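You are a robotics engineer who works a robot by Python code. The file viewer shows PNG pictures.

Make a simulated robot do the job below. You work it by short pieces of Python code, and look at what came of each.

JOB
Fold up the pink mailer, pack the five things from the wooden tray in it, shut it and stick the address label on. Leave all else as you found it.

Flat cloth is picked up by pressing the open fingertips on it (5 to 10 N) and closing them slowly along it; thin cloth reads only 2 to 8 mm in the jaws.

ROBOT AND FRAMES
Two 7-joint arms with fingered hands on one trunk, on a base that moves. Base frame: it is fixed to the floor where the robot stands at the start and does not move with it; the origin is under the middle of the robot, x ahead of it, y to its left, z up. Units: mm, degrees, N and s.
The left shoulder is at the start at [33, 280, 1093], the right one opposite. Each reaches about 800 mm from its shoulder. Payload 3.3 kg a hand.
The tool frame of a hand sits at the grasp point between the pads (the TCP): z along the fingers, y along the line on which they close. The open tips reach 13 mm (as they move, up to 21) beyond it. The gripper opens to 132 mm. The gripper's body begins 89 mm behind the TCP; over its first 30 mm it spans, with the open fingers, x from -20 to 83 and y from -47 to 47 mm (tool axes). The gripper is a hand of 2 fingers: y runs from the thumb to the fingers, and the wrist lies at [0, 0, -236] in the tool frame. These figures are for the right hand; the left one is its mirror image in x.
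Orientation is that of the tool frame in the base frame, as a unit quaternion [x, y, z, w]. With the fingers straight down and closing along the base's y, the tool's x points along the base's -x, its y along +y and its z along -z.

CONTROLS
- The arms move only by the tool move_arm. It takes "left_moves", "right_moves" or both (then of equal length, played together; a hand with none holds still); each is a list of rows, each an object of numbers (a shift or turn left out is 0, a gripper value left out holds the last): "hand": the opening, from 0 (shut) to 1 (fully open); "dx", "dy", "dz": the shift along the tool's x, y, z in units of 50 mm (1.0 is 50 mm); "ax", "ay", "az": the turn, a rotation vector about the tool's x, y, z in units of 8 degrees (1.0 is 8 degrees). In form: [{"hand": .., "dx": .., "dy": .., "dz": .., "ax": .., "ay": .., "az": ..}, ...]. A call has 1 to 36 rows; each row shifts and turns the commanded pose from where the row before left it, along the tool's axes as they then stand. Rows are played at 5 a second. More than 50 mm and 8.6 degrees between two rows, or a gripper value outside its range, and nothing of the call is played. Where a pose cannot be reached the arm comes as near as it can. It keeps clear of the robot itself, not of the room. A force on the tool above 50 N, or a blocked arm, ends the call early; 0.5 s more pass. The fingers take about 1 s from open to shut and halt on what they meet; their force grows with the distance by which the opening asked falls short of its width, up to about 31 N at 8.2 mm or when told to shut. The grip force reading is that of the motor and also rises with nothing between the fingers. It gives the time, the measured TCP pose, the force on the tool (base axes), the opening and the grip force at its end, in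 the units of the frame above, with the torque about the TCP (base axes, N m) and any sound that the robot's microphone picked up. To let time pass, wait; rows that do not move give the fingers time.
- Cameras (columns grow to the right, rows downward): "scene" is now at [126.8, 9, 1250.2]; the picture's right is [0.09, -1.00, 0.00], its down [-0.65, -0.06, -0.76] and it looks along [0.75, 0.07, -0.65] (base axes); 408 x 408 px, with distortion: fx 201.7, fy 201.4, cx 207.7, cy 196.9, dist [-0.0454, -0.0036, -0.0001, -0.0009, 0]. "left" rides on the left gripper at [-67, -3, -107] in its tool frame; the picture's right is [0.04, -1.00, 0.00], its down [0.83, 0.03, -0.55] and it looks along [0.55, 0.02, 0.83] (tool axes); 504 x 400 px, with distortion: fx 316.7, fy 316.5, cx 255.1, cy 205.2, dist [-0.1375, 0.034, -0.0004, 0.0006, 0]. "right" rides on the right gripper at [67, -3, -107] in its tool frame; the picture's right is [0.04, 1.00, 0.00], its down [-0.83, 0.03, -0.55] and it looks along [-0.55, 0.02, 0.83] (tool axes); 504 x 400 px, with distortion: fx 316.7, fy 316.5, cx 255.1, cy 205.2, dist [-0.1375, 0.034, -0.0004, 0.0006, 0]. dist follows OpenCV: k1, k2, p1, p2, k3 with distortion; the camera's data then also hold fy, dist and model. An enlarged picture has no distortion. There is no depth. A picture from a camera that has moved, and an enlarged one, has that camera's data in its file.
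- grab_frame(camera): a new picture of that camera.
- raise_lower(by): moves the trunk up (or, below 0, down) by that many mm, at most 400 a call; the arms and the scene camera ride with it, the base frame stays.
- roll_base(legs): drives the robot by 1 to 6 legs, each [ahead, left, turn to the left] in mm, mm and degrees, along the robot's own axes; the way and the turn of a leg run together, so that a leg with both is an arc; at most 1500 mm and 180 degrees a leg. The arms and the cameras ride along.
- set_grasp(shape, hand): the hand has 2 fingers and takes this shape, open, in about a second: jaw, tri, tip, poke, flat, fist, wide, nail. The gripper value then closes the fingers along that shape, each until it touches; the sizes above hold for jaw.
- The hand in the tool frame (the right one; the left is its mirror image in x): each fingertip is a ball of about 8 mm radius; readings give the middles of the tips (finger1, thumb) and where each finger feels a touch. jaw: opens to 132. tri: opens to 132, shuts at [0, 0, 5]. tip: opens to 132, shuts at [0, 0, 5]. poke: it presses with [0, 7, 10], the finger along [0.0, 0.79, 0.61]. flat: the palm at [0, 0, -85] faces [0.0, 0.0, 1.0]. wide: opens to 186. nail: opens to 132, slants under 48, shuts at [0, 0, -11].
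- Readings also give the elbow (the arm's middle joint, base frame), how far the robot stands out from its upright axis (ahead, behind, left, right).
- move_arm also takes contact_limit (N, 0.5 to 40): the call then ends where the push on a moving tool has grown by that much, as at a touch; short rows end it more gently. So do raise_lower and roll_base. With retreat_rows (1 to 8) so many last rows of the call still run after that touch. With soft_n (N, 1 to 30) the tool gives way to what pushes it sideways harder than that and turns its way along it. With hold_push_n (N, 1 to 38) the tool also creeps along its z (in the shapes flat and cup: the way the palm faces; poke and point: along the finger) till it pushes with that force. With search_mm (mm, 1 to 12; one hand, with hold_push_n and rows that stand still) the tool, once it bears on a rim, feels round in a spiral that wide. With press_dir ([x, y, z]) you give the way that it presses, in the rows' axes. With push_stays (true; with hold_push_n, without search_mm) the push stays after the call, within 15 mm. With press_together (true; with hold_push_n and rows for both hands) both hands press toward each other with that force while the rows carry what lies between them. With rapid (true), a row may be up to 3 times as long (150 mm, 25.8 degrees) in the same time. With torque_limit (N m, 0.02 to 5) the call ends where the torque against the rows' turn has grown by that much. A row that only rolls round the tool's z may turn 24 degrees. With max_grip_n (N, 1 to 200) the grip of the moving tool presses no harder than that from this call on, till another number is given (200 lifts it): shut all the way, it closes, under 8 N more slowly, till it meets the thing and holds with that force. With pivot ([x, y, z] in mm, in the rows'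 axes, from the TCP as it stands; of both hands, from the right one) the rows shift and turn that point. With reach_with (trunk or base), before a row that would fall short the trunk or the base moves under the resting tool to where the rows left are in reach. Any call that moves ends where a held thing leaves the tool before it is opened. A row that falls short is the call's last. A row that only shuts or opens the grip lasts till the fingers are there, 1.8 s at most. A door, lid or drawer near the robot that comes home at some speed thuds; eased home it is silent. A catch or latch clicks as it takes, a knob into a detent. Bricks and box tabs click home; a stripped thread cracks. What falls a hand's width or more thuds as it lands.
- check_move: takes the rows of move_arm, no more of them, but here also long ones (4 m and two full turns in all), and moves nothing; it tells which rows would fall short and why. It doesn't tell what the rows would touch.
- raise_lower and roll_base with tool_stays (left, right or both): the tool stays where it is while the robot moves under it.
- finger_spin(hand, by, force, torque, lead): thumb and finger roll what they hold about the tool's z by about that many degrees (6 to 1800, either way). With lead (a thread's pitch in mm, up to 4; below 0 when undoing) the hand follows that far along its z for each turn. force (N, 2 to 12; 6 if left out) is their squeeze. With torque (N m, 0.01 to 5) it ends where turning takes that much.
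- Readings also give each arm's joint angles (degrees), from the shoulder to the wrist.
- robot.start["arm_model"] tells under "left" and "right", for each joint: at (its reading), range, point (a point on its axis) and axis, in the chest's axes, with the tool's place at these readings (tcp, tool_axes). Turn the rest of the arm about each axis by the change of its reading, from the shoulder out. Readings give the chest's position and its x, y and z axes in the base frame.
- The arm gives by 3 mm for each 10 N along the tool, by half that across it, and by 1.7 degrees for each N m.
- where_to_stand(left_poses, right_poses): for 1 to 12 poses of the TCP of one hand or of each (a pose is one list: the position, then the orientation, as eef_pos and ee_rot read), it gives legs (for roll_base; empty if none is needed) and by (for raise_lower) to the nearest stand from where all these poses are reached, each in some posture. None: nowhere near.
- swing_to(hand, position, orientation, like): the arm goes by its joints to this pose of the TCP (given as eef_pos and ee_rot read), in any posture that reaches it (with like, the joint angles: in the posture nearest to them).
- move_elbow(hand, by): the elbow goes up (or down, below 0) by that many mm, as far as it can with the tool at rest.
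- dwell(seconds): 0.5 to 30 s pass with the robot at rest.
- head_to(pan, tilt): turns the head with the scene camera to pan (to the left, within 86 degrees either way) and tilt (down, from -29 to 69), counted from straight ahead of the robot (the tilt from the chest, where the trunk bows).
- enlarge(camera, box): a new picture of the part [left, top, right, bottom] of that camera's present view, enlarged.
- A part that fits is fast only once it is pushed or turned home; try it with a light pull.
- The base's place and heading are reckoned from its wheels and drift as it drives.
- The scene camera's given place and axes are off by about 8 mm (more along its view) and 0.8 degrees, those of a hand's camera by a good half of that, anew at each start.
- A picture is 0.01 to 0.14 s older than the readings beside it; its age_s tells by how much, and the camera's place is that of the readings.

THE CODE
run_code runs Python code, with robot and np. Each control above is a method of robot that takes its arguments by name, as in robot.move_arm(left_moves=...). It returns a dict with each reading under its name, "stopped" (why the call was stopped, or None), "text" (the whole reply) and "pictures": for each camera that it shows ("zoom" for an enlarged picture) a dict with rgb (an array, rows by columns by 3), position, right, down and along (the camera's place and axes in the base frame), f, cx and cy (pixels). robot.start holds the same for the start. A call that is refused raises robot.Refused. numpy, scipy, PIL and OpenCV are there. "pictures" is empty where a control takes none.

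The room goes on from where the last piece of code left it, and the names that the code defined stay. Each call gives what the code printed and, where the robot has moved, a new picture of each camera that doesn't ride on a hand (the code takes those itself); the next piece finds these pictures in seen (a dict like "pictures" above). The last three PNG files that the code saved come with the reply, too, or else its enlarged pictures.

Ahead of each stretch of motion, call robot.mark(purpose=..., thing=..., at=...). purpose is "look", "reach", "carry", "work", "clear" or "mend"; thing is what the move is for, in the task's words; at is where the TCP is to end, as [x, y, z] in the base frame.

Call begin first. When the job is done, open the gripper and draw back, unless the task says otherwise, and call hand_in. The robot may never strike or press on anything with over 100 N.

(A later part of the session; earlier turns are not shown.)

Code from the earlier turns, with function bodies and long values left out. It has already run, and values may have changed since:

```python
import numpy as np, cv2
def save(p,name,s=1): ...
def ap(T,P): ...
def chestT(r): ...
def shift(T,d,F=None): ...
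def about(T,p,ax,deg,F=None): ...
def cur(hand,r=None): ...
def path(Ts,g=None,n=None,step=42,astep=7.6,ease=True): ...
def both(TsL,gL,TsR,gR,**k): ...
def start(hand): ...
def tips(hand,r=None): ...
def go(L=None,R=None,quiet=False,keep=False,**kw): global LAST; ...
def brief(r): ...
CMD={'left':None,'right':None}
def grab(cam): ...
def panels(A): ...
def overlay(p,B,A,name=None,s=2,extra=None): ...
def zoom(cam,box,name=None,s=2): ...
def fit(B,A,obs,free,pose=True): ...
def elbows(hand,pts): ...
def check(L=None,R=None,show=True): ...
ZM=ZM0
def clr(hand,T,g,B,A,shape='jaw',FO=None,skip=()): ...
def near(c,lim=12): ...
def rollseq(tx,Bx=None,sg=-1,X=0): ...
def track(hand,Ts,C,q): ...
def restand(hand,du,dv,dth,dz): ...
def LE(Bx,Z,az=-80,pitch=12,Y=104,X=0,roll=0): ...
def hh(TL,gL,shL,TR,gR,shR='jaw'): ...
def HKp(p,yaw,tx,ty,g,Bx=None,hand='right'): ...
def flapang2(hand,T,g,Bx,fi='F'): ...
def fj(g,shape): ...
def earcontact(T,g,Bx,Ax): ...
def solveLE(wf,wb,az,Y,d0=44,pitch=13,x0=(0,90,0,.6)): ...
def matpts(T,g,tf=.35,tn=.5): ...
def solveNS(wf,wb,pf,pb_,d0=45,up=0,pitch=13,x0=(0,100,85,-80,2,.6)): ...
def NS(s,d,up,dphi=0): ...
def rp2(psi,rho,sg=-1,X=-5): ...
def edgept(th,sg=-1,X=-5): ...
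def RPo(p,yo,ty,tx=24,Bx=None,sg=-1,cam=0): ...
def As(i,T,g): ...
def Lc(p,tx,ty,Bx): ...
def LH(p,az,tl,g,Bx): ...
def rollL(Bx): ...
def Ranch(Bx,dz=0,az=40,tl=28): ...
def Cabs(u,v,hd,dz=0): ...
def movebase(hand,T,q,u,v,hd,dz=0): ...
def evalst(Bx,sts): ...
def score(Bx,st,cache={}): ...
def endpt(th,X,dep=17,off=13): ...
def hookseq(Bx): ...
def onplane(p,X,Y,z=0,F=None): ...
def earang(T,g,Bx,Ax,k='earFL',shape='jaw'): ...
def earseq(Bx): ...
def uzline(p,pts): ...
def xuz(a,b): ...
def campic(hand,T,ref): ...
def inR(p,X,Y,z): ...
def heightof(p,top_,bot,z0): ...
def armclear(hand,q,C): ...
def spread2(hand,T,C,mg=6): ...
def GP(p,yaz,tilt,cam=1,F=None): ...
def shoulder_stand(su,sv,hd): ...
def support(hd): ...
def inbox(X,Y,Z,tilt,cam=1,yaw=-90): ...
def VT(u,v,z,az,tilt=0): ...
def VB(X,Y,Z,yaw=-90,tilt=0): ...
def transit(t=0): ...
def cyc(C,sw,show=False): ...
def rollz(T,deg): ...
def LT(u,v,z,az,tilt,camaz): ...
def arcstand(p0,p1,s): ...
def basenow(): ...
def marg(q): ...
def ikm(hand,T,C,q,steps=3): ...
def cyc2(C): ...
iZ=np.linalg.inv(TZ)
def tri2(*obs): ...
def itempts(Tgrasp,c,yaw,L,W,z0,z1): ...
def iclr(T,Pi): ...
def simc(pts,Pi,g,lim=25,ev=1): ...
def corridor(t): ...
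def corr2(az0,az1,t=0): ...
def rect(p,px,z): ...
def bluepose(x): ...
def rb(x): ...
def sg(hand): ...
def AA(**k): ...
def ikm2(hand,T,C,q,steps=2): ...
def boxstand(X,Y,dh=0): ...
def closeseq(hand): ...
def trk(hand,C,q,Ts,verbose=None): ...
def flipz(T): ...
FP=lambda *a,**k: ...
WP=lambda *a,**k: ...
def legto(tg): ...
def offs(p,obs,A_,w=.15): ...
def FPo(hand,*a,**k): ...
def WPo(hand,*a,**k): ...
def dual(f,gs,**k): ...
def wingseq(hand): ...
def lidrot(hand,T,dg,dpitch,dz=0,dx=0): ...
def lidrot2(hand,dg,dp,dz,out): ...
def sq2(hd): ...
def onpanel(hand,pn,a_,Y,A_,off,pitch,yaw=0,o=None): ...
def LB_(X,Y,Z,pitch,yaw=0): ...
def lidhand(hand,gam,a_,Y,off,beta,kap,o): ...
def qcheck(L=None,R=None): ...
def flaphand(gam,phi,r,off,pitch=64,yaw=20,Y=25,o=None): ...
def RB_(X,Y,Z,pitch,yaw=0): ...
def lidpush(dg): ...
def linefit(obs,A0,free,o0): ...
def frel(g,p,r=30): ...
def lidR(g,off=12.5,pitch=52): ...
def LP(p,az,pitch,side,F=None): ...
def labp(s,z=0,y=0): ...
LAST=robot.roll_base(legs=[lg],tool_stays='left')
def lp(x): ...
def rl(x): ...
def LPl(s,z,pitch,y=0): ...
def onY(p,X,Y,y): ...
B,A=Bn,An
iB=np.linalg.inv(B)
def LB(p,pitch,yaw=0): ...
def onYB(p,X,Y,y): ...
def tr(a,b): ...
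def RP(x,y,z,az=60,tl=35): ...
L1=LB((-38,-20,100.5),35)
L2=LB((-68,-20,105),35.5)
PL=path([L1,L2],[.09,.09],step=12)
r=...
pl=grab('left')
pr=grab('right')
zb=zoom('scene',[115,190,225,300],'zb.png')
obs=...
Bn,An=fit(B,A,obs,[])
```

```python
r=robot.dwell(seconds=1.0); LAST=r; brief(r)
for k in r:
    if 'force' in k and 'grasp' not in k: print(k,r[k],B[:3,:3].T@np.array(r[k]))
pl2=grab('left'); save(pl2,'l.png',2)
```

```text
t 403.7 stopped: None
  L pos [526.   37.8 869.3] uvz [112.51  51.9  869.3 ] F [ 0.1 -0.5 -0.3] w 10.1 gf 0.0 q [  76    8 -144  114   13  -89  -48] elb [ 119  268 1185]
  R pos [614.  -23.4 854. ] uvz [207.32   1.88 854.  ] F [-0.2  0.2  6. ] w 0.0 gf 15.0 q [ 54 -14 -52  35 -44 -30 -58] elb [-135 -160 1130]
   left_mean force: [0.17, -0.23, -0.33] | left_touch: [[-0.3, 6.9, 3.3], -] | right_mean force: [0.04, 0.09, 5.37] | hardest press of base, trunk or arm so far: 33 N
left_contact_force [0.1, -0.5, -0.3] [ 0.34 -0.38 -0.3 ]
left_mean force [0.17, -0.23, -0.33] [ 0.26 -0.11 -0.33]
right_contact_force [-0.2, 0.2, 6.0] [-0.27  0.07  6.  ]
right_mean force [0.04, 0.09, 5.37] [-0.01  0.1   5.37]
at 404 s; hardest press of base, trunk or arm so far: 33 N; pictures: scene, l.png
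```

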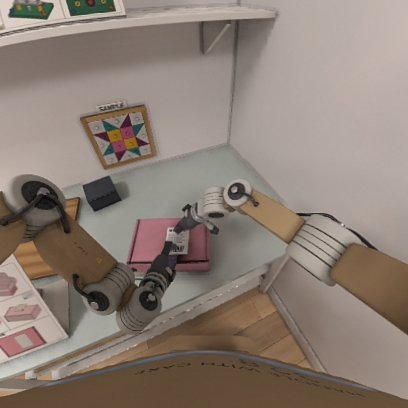

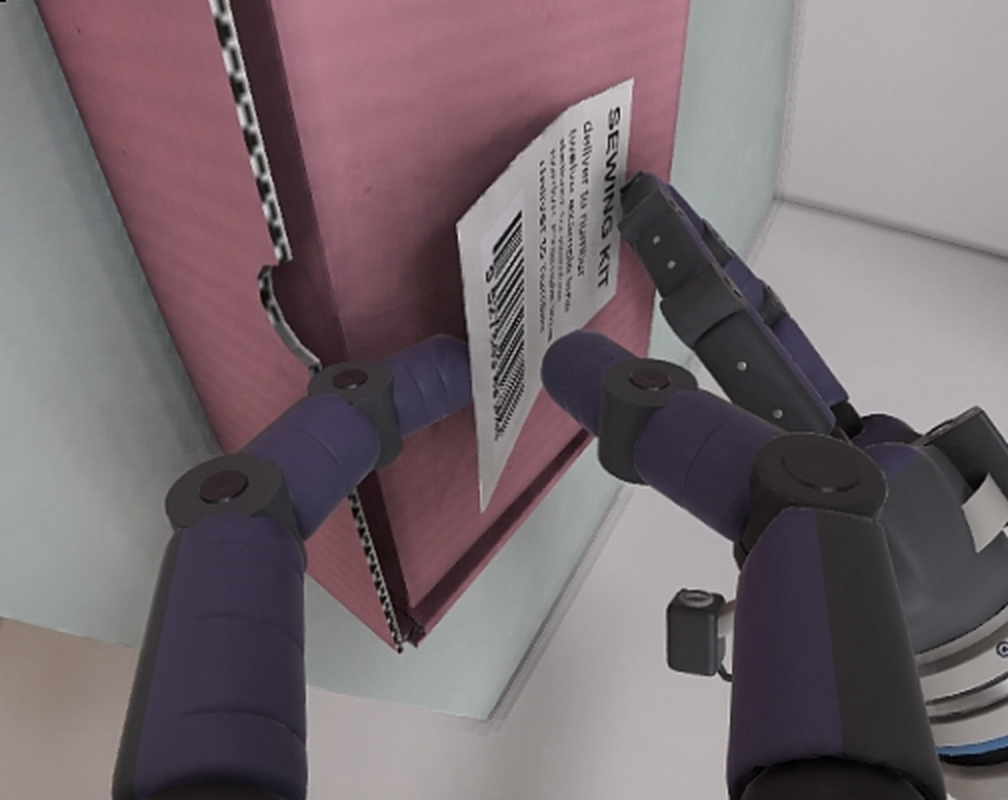

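```python
B=Bn; iB=np.linalg.inv(B)
zb=zoom('scene',[115,190,225,300],None); pr=grab('right')
overlay(zb,B,A,'zb.png'); save(pr,'r.png',2)
print(ap(iB,tips('left')),ap(iB,tips('right')))
La=shift(start('left'),(11,0,-2),B); print(near(clr('left',La,.08,B,A),25))
for x,y,az,tl in [(2,-26,60,35),(2,-32,75,42),(2,-32,85,45),(-8,-38,85,48),(5,-30,75,45)]:
    TR=RP(x,y,89,az,tl); print(x,y,az,tl,hh(La,.08,'jaw',TR,0),near(clr('right',TR,0,B,A),25)); check(R=path([cur('right'),shift(cur('right'),(0,0,12)),shift(TR,(0,0,14)),TR],[0]*4,step=15))
```

```text
[[-65.48 -21.02  93.47]
 [-50.74 -21.03 116.97]] [[ 39.68 -21.49  88.87]
 [ 49.01 -26.32  89.71]]
lid:6(Ftip) front:9(Fmid) flap:9(Fdist)
2 -26 60 35 (-6, 'Tdist', 'Fprox') lid:3(Ttip)
OK
  R elbow min v -182.0 end [-163. -180.  330.] [ 46.  -7. -54.  57. -46. -40. -48.]
2 -32 75 42 (10, 'Ttip', 'Fmid') lid:3(Ttip)
OK
  R elbow min v -200.0 end [-159. -197.  339.] [ 49.  -5. -52.  48. -51. -21. -64.]
2 -32 85 45 (17, 'Ttip', 'Fmid') lid:3(Ttip)
OK
  R elbow min v -191.0 end [-127. -174.  382.] [ 58. -11. -54.  22. -56.  -3. -79.]
-8 -38 85 48 (19, 'Ttip', 'Fdist') lid:3(Ttip)
OK
  R elbow min v -208.0 end [-149. -200.  354.] [ 53.  -5. -53.  36. -56.  -5. -76.]
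5 -30 75 45 (11, 'Ttip', 'Fmid') lid:3(Ttip)
OK
  R elbow min v -203.0 end [-163. -199.  335.] [ 48.  -4. -52.  48. -49. -18. -66.]
at 404 s; hardest press of base, trunk or arm so far: 33 N; pictures: scene, zb.png, r.png
```

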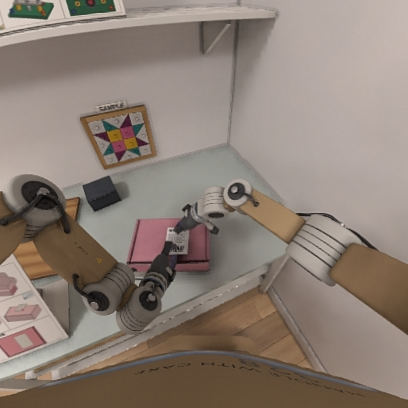

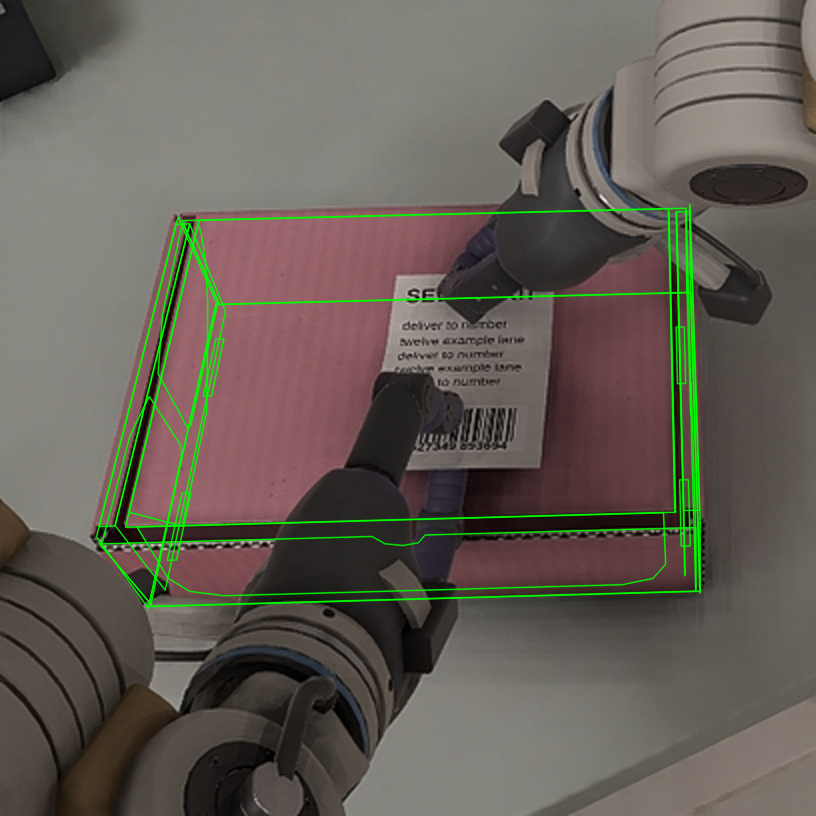

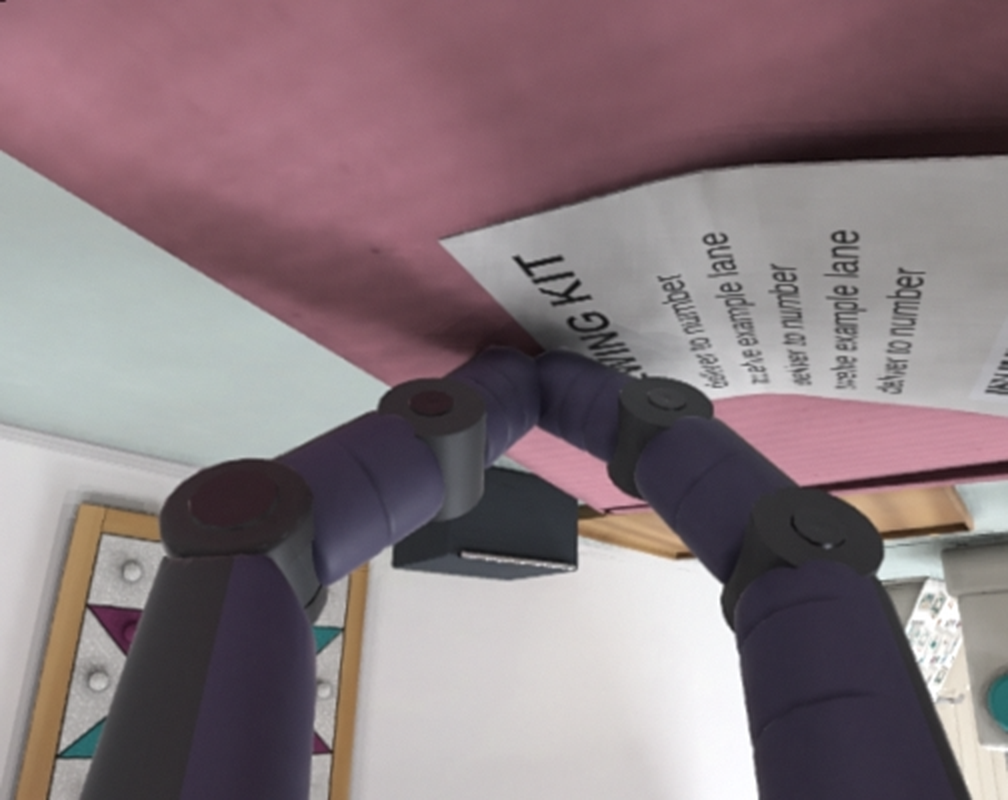

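```python
La=shift(start('left'),(6,0,-2),B)
Tm=RP(-11,-32,93,80,45)
c=cur('right'); CMD['right']=None
PL,PR=both([start('left'),La],[.09,.09],[c,shift(c,(-6,0,11),B),RP(4,-30,108,74,42),RP(-10,-32,104,80,45),Tm],[0]*5,step=16)
print(len(PR),min(hh(a[0],.09,'jaw',b[0],0)[0] for a,b in zip(PL,PR)))
robot.mark(purpose='work',thing='address label',at=list(shift(Tm,(0,0,-5))[:3,3]))
if check(L=PL,R=PR):
    r=go(L=PL,R=PR,keep=True)
    dn=list(Tm[:3,:3].T@np.array([0,0,-1.]))
    r=go(R=[(Tm,0.0)]*8,hold_push_n=10,press_dir=dn,push_stays=True)
print(ap(iB,tips('right')),ap(iB,tips('left')))
pl=grab('left'); save(pl,'l.png',2)
pr=grab('right'); save(pr,'r.png',2)
zb=zoom('scene',[115,190,225,300],'zb.png')
```

```text
6 10
OK
  R elbow min v -207.0 end [-163. -204.  337.] [ 49.  -3. -52.  49. -54. -16. -67.]
  L elbow end [120. 276. 418.] [  75.   10. -143.  112.   13.  -87.  -49.]
   left off target [-0.56  0.86  0.92] 0.3
   right off target [ 0.04  1.12 -2.64] 0.4
t 406.0 stopped: None
  L pos [529.   36.6 867.5] uvz [115.64  51.07 867.5 ] F [0.1 0.6 0.9] w 10.7 gf 0.1 q [  76    9 -144  113   13  -88  -48] elb [ 118  270 1179]
  R pos [562.   -0.7 854.9] uvz [152.94  18.07 854.9 ] F [ 0.3  0.6 -0.5] w 0.0 gf 15.3 q [ 48  -2 -52  51 -53 -17 -66] elb [-169 -206 1094]
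   left_touch: [[-0.5, 7.0, 5.8], -] | hardest press of base, trunk or arm so far: 33 N
   right off target [ 0.94  1.12 -6.44] 0.3
t 408.1 stopped: None
  L pos [529.1  36.4 867.6] uvz [115.76  50.89 867.6 ] F [-0.6 -0.3  1.6] w 10.7 gf 0.0 q [  76    9 -144  113   13  -88  -48] elb [ 118  270 1179]
  R pos [562.9  -0.7 851.1] uvz [153.83  18.18 851.1 ] F [-0.8  0.  11.3] w 0.0 gf 15.0 q [ 48  -3 -52  49 -53 -16 -67] elb [-162 -203 1098]
   left_mean force: [0.48, -0.17, -0.01] | left_touch: [[0.5, 6.5, 6.1], -] | right_mean force: [-1.71, -0.03, 9.06] | hardest press of base, trunk or arm so far: 33 N
[[-17.22 -29.61  86.53]
 [ -6.86 -31.31  87.35]] [[-62.97 -20.68  92.14]
 [-47.36 -20.62 115.27]]
at 408 s; hardest press of base, trunk or arm so far: 33 N; pictures: scene, l.png, r.png, zb.png
```

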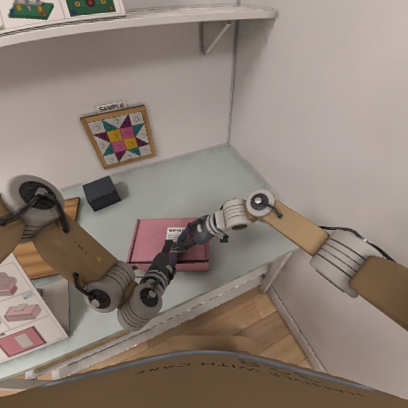

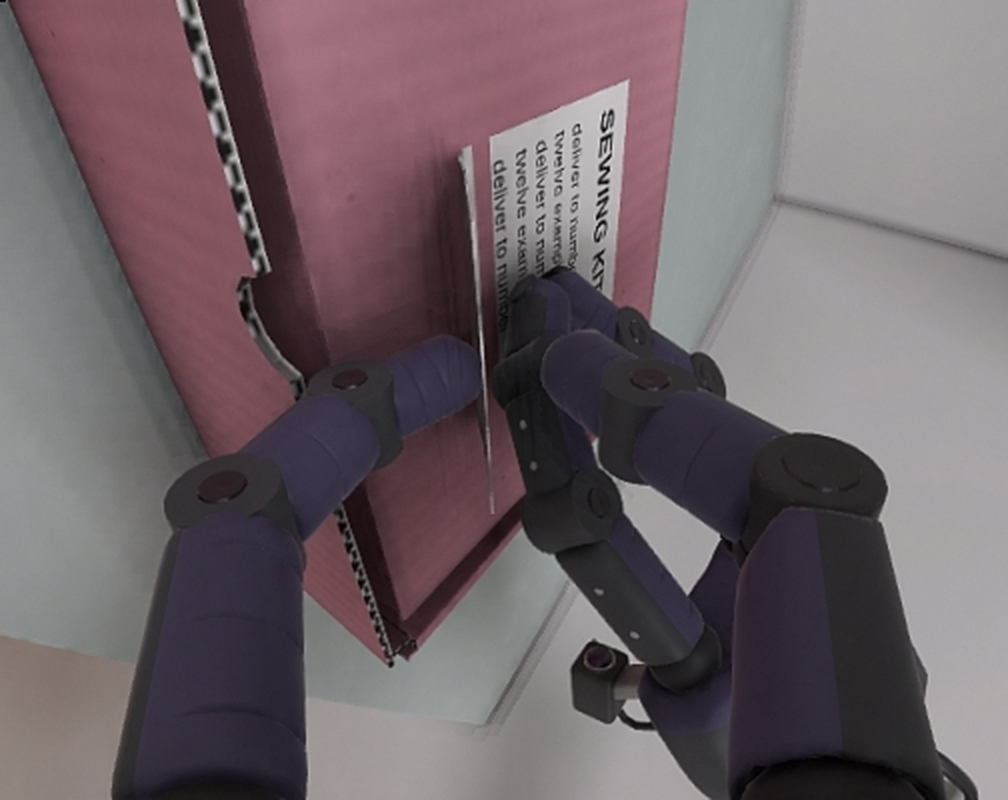

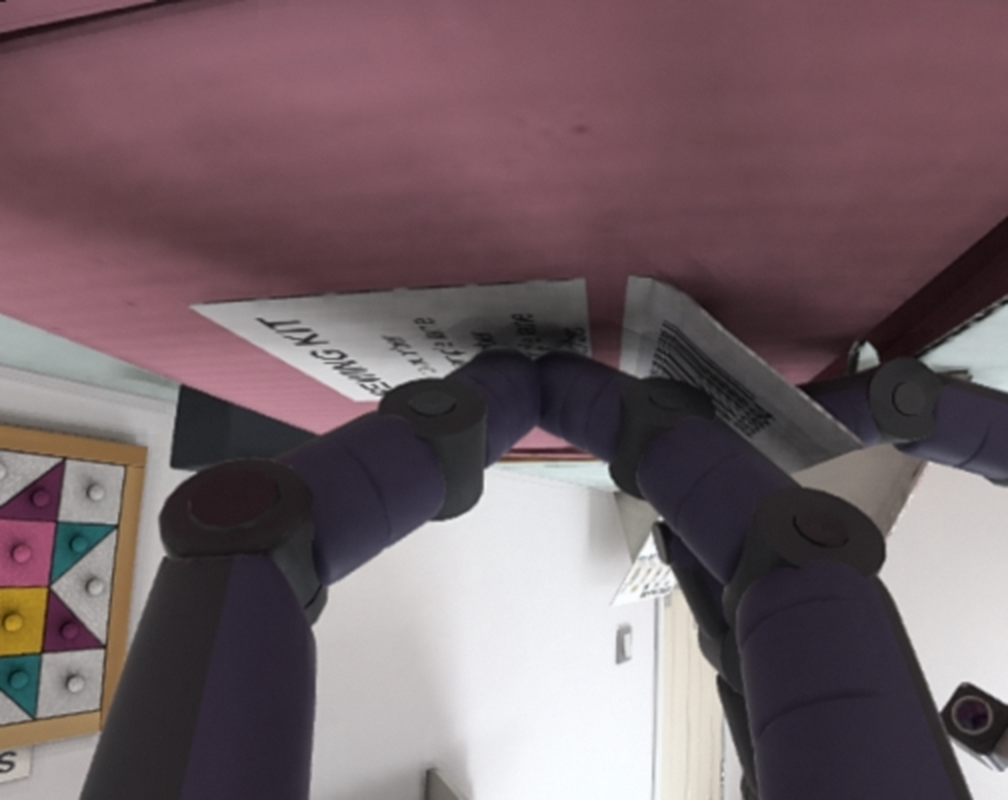

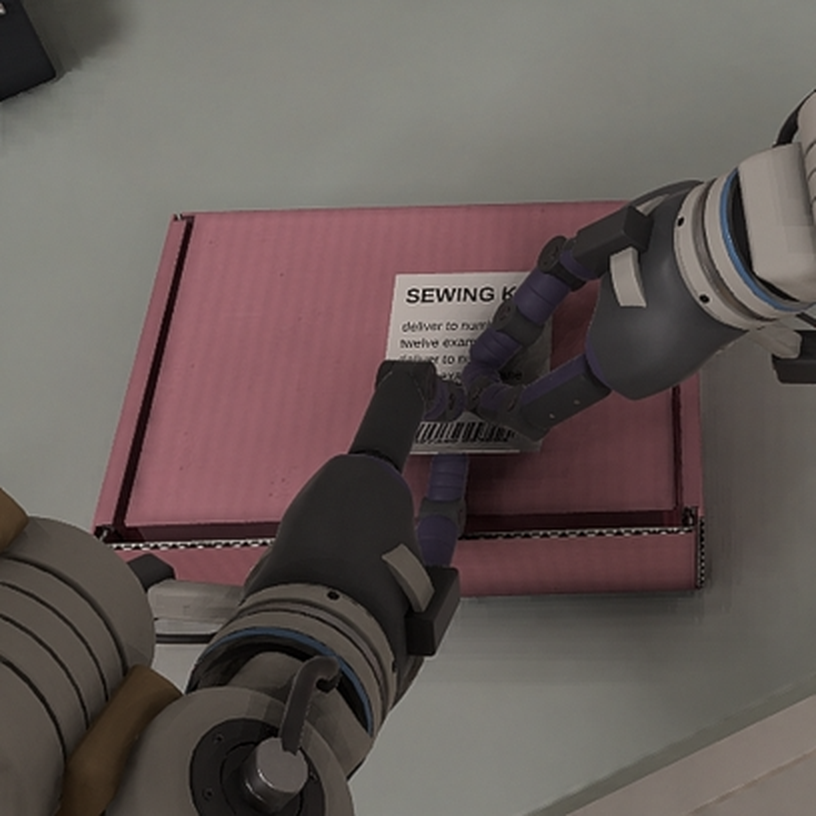

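```python
s0=start('left'); Lb=shift(s0,(-12,0,1),B); Lc=shift(s0,(-25,0,4),B)
print([near(clr('left',T,.08,B,A),25) for T in (s0,Lb,Lc)])
PL=path([s0,Lb,Lc],[.09]*3,step=7)
robot.mark(purpose='clear',thing='address label',at=list(Lc[:3,3]))
if check(L=PL): r=go(L=PL,keep=True,contact_limit=6)
print(ap(iB,tips('right')),ap(iB,tips('left')))
pl=grab('left'); save(pl,'l.png',2)
pr=grab('right'); save(pr,'r.png',2)
zb=zoom('scene',[115,190,225,300],'zb.png')
```

```text
['lid:6(Ftip) flap:9(Fdist) front:9(Fdist)', 'lid:7(Ftip) flap:7(Ftip) front:7(Fdist)', 'front:9(Ftip) flap:13(Ftip) lid:13(Ftip)']
OK
  L elbow end [114. 261. 420.] [  76.    7. -146.  116.   13.  -92.  -45.]
   left off target [ 17.42 -11.8   -3.78] 0.3
t 409.2 stopped: stopped in row 3 (left hand): the force on the tool changed by as much as was asked; the commanded pose now lies on the row's line, as far along as the tool got
  L pos [525.6  36.9 866.8] uvz [112.23  50.96 866.8 ] F [0.1 0.  0.6] w 12.5 gf 0.0 q [  75    9 -144  113   13  -88  -48] elb [ 119  268 1181]
  R pos [562.8  -0.3 851. ] uvz [153.68  18.57 851.  ] F [-1.7  0.6  9.1] w 0.0 gf 14.8 q [ 48  -3 -52  49 -53 -16 -67] elb [-162 -203 1098]
   left_touch: [[-1.2, 36.9, -4.3], -] | hardest press of base, trunk or arm so far: 33 N
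[[-18.21 -29.14  86.38]
 [ -7.58 -31.74  88.42]] [[-66.24 -21.88  92.46]
 [-49.77 -22.37 115.6 ]]
at 409 s; hardest press of base, trunk or arm so far: 33 N; pictures: scene, l.png, r.png, zb.png
```

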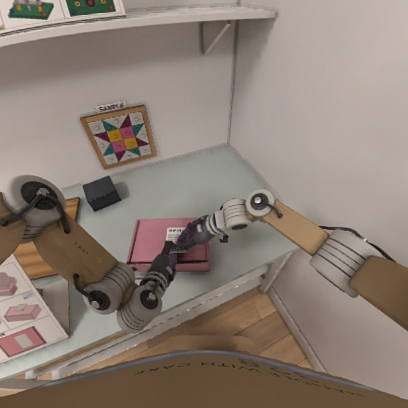

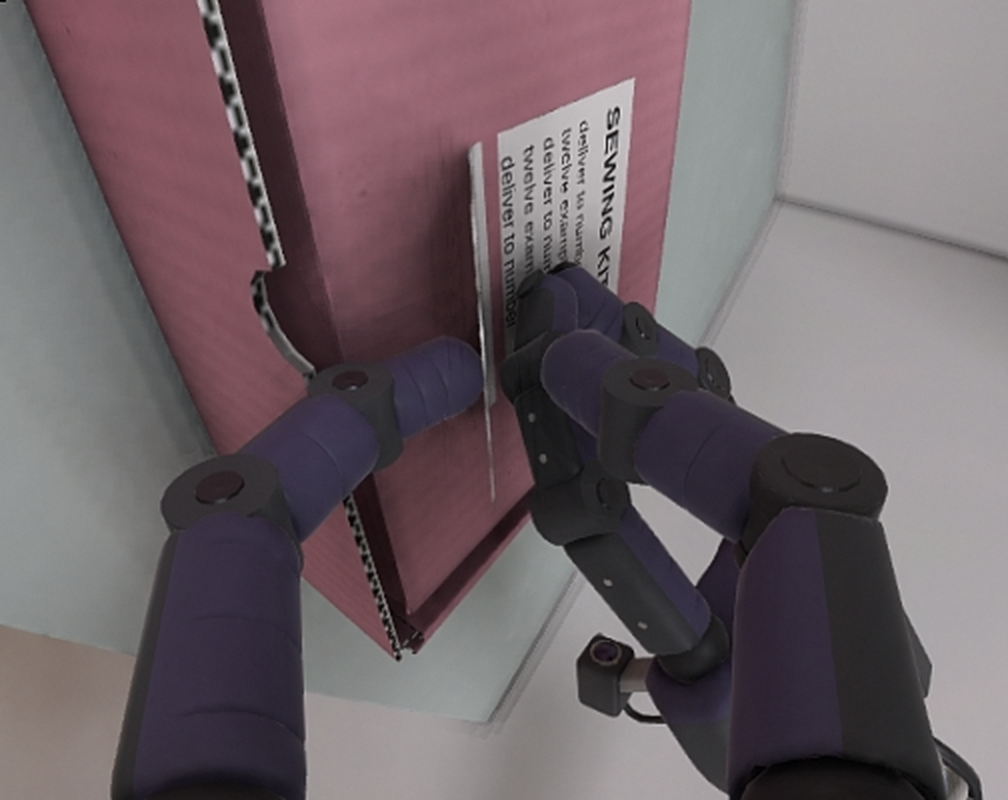

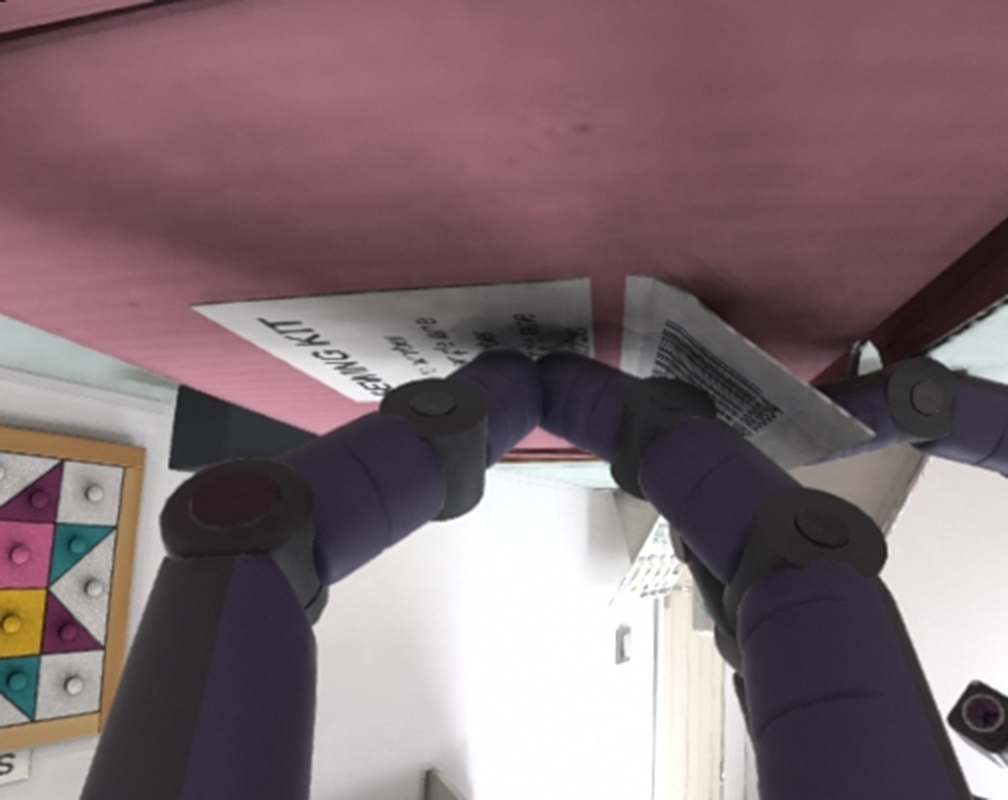

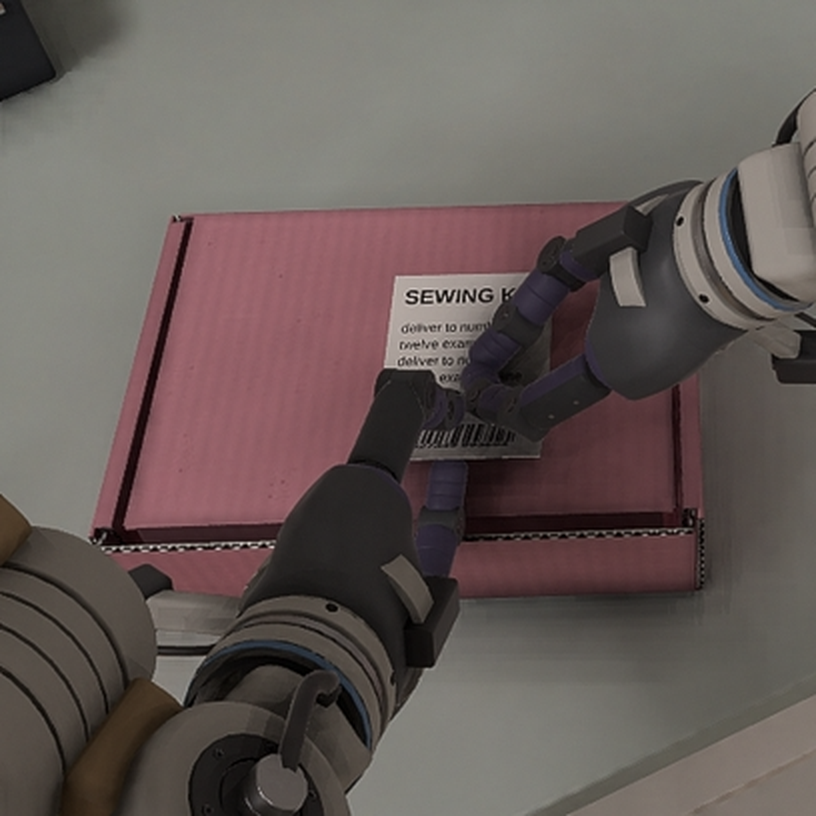

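```python
c=cur('left'); print('touch in box frame',ap(iB@c,[-1.2,36.9,-4.3]))
F,O=panels(A); print('front top',ap(F['front'],[[-156.4,-22,ZM]]),'lid crease',ap(F['lid'],[[311.5,-22,ZM]]))
print('near R corner',tr((pl,493,501),(zb,541,457)),tr((pr,874,433),(zb,541,457)))
zl=zoom('left',[100,110,280,290],'zl.png'); zr=zoom('right',[380,140,504,264],'zr.png')
```

```text
touch in box frame [-87.43 -19.76  78.02]
front top [[-83.97 -22.    77.01]] lid crease [[-76.53 -22.    75.87]]
near R corner (array([-60.5, -60.1,  97.6]), np.float64(1.1)) (array([-60.3, -59.6, 100. ]), np.float64(3.9))
at 409 s; hardest press of base, trunk or arm so far: 33 N; pictures: zl.png, zr.png
```

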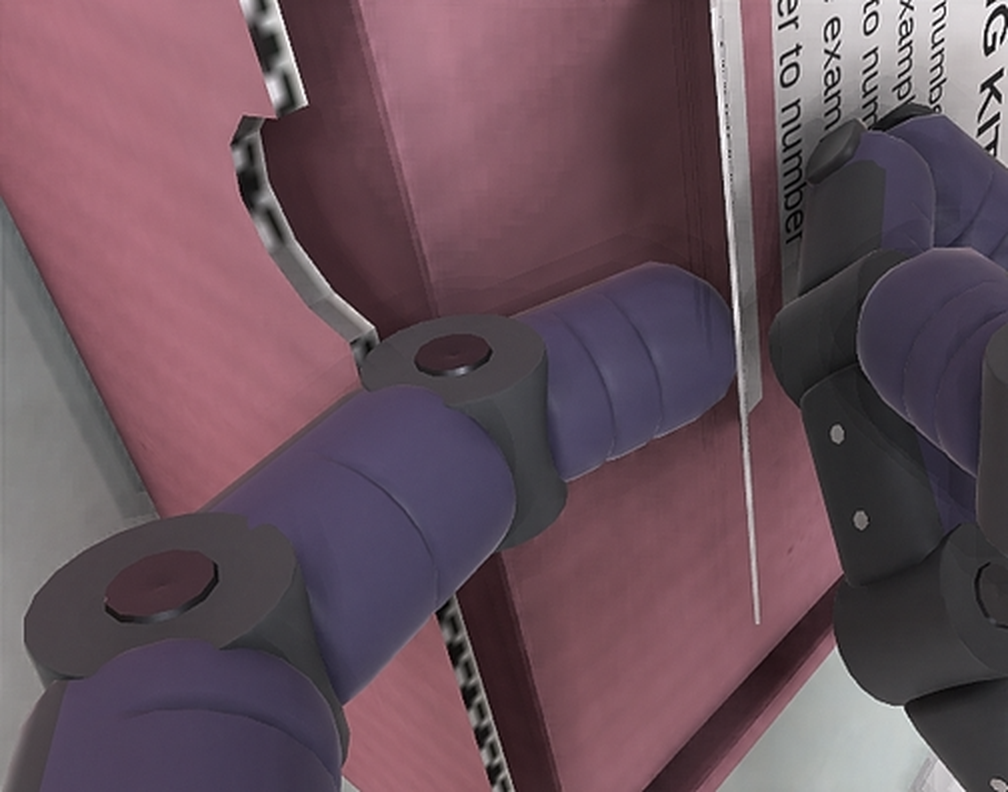

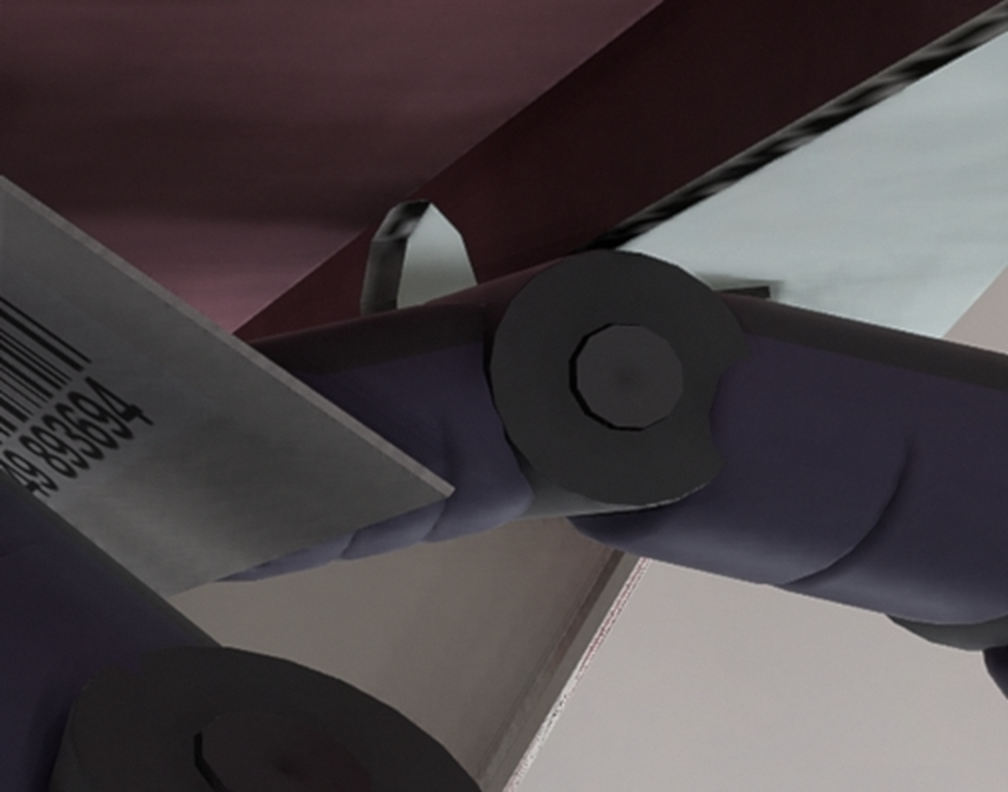

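```python
CMD['left']=None; s0=cur('left'); Lb=shift(s0,(-4,0,7),B); Lc=shift(s0,(-13,0,14),B)
Lc=about(Lc,tips('left')[0]+B[:3,:3]@np.array([-13,0,14]),B[:3,1],2)
PL=path([s0,Lb,Lc],[.09]*3,step=7)
robot.mark(purpose='clear',thing='address label',at=list(Lc[:3,3]))
if check(L=PL): r=go(L=PL,keep=True,contact_limit=6)
print(ap(iB,tips('right')),ap(iB,tips('left')))
pl=grab('left'); save(pl,'l.png',2)
pr=grab('right'); save(pr,'r.png',2)
zb=zoom('scene',[115,190,225,300],'zb.png')
```

```text
OK
  L elbow end [122. 286. 419.] [  75.   12. -140.  118.   12.  -89.  -52.]
   left off target [ 1.22 -0.2  -0.47] 0.2
t 410.5 stopped: None
  L pos [516.1  43.2 880.2] uvz [102.03  56.05 880.2 ] F [ 0.1  0.1 -0.2] w 11.8 gf 0.1 q [  73   14 -136  118    3  -90  -47] elb [ 125  293 1178]
  R pos [562.8  -0.3 851. ] uvz [153.68  18.57 851.  ] F [-0.4  0.1 10.8] w 0.0 gf 14.8 q [ 48  -3 -52  48 -53 -16 -67] elb [-166 -203 1098]
   hardest press of base, trunk or arm so far: 33 N
[[-18.19 -29.13  86.36]
 [ -7.58 -31.75  88.44]] [[-78.99 -22.59 105.15]
 [-60.8  -21.92 128.49]]
at 411 s; hardest press of base, trunk or arm so far: 33 N; pictures: scene, l.png, r.png, zb.png
```

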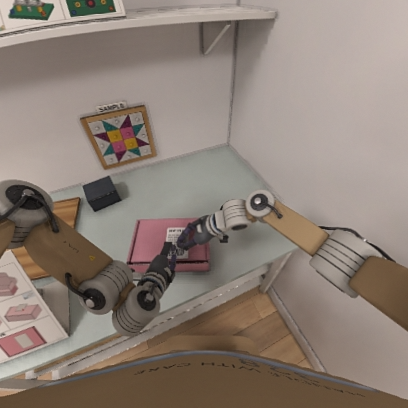

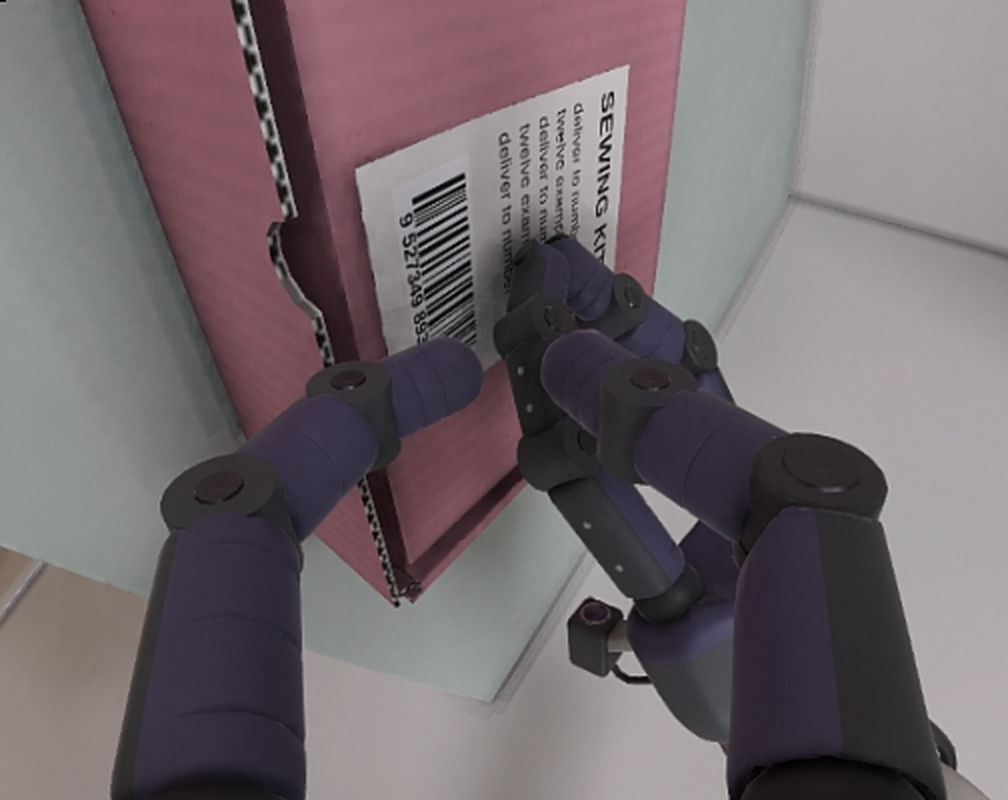

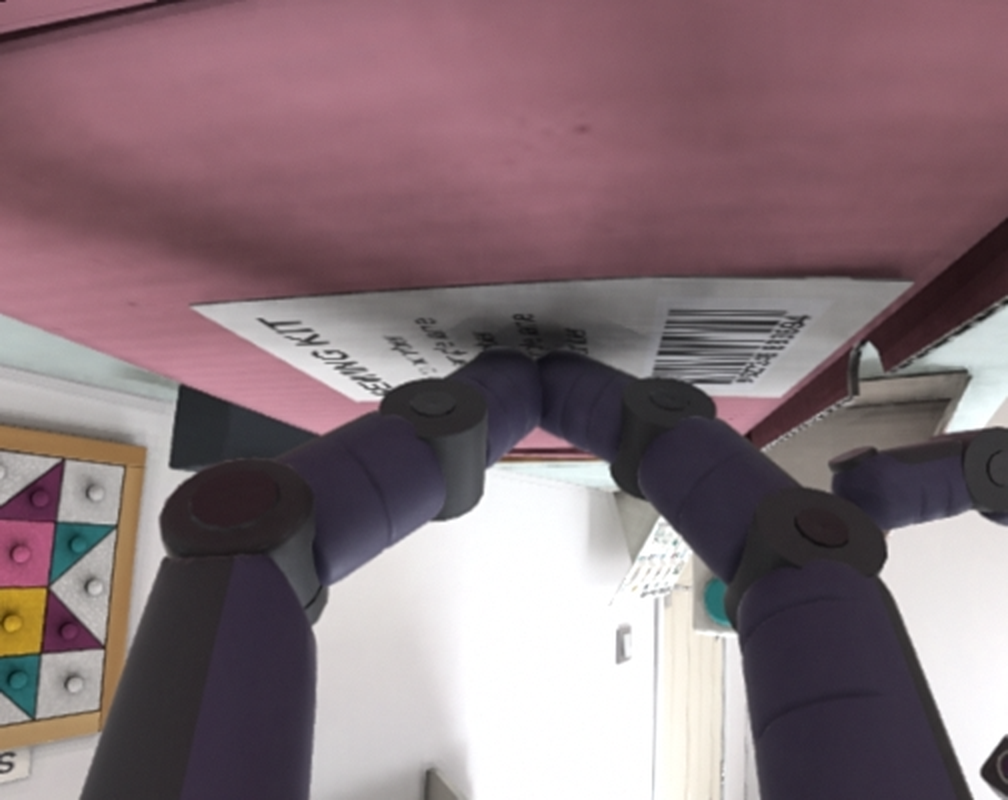

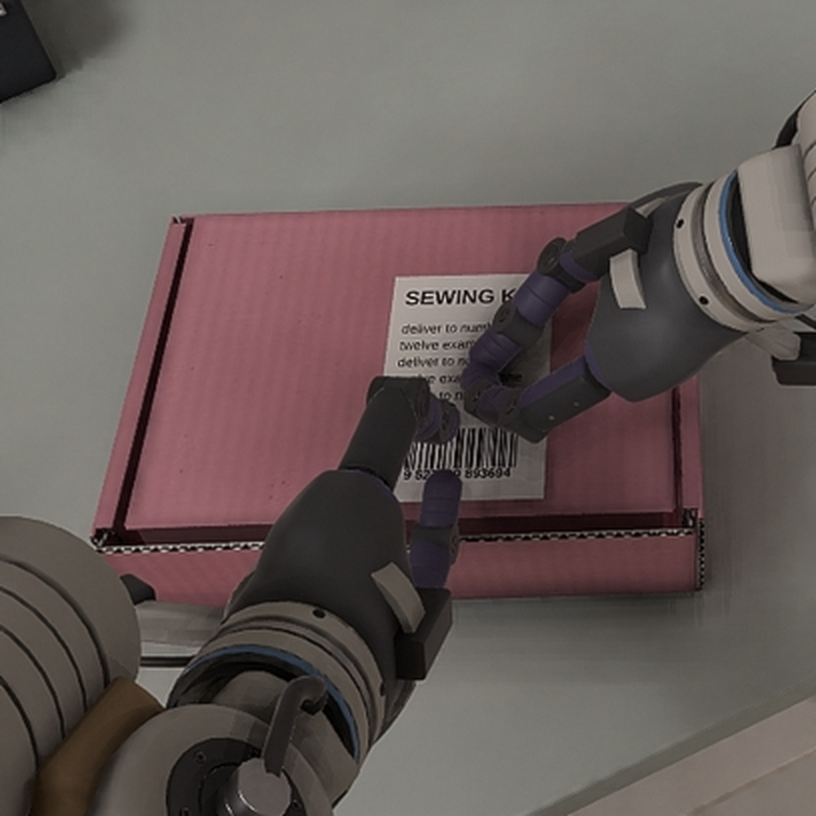

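```python
print('label corners',[onplane(zb,X,Y,77,B)[:2].round(1) for X,Y in [(395,276),(545,499)]],'lid crease',onplane(zb,545,517,76,B))
s0=start('left')
Tn=RP(-49,-27,92,78,43); c=cur('right'); CMD['right']=None
for L3,L4 in [(LB((-62,35,140),40,0),LP((290,215,185),-14,40,1)),(LB((-58,35,140),40,-2),LP((310,220,190),-14,38,1))]:
    PL,PR=both([s0,L3,L4],[.09,.3,.9],[c,shift(c,(-3,0,10),B),RP(-30,-29,104,79,44),RP(-48,-27,101,78,43),Tn],[0]*5,step=32)
    print(len(PL),[hh(a[0],a[1],'jaw',b[0],0)[0] for a,b in zip(PL,PR)],min(min(v[0] for v in clr('left',T,g,B,A).values()) for T,g in PL))
    print(check(L=PL,R=PR)); e,q=elbows('left',PL); print(armclear('left',q,chestT(LAST)))
```

```text
label corners [array([44.3, 15.1]), array([-69.6, -60.5])] lid crease [-77.12 -60.75  76.  ]
10 [33, 59, 76, 92, 111, 133, 156, 180, 199, 209] 22.910587414505734
OK
  R elbow min v -211.0 end [-191. -209.  311.] [ 42.  -0. -53.  65. -53. -27. -59.]
  L elbow end [ 93. 504. 414.] [ 53.  57. -74. 120. -43. -68. -52.]
True
(np.float64(114.72782637897149), np.float64(259.73018183700833))
10 [33, 60, 77, 95, 117, 142, 168, 193, 213, 224] 23.342849251117116
OK
  R elbow min v -211.0 end [-191. -209.  311.] [ 42.  -0. -53.  65. -53. -27. -59.]
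  L elbow end [141. 437. 539.] [ 101.   44. -140.  118.  -28.  -61.  -25.]
True
(np.float64(116.40029996876618), np.float64(259.6753060391902))
at 411 s; hardest press of base, trunk or arm so far: 33 N; pictures: scene
```

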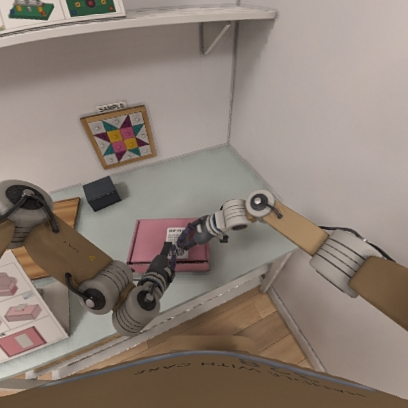

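```python
L3,L4=LB((-62,35,140),40,0),LP((295,215,188),-14,40,1)
PL,PR=both([s0,L3,L4],[.09,.3,.9],[c,shift(c,(-3,0,10),B),RP(-30,-29,104,79,44),RP(-48,-27,101,78,43),Tn],[0]*5,step=32)
robot.mark(purpose='work',thing='address label',at=list(shift(Tn,(0,0,-5))[:3,3]))
if check(L=PL,R=PR):
    r=go(L=PL,R=PR,keep=True)
    dn=list(Tn[:3,:3].T@np.array([0,0,-1.]))
    r=go(R=[(Tn,0.0)]*8,hold_push_n=10,press_dir=dn)
print(ap(iB,tips('right')))
pl=grab('left'); save(pl,'l.png',2)
pr=grab('right'); save(pr,'r.png',2)
zb=zoom('scene',[115,190,225,300],'zb.png')
```

```text
OK
  R elbow min v -211.0 end [-191. -209.  311.] [ 42.  -0. -53.  65. -53. -27. -59.]
  L elbow end [ 97. 502. 419.] [ 55.  57. -76. 119. -45. -67. -51.]
   left off target [ 0.97 -1.32  0.19] 0.2
   right off target [-0.65 -0.83 -3.96] 0.2
t 413.6 stopped: None
  L pos [724.4 177.5 952.4] uvz [292.41 214.74 952.4 ] F [-0.6 -1.1 -0.7] w 119.9 gf 0.2 q [ 54  56 -72 120 -50 -68 -48] elb [  96  501 1174]
  R pos [531.4  21.5 852.7] uvz [119.86  36.38 852.7 ] F [-0.1 -1.   0.4] w 0.0 gf 15.0 q [ 41   1 -53  68 -53 -28 -58] elb [-198 -212 1067]
   hardest press of base, trunk or arm so far: 33 N
   right off target [-0.85 -0.03 -6.16] 0.5
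t 415.4 stopped: None
  L pos [724.1 177.5 952.5] uvz [292.11 214.7  952.5 ] F [-0.7  0.6 -0.6] w 119.9 gf 0.0 q [ 54  56 -72 120 -50 -68 -48] elb [  96  501 1174]
  R pos [531.2  22.3 850.5] uvz [119.56  37.15 850.5 ] F [ 0.2 -1.   9.9] w 0.0 gf 14.9 q [ 41   1 -53  67 -52 -27 -59] elb [-194 -213 1068]
   left_mean force: [0.16, 0.02, -0.08] | right_mean force: [-0.68, -1.55, 8.73] | hardest press of base, trunk or arm so far: 33 N
[[-56.32 -26.95  85.78]
 [-46.09 -28.38  86.3 ]]
at 415 s; hardest press of base, trunk or arm so far: 33 N; pictures: scene, l.png, r.png, zb.png
```

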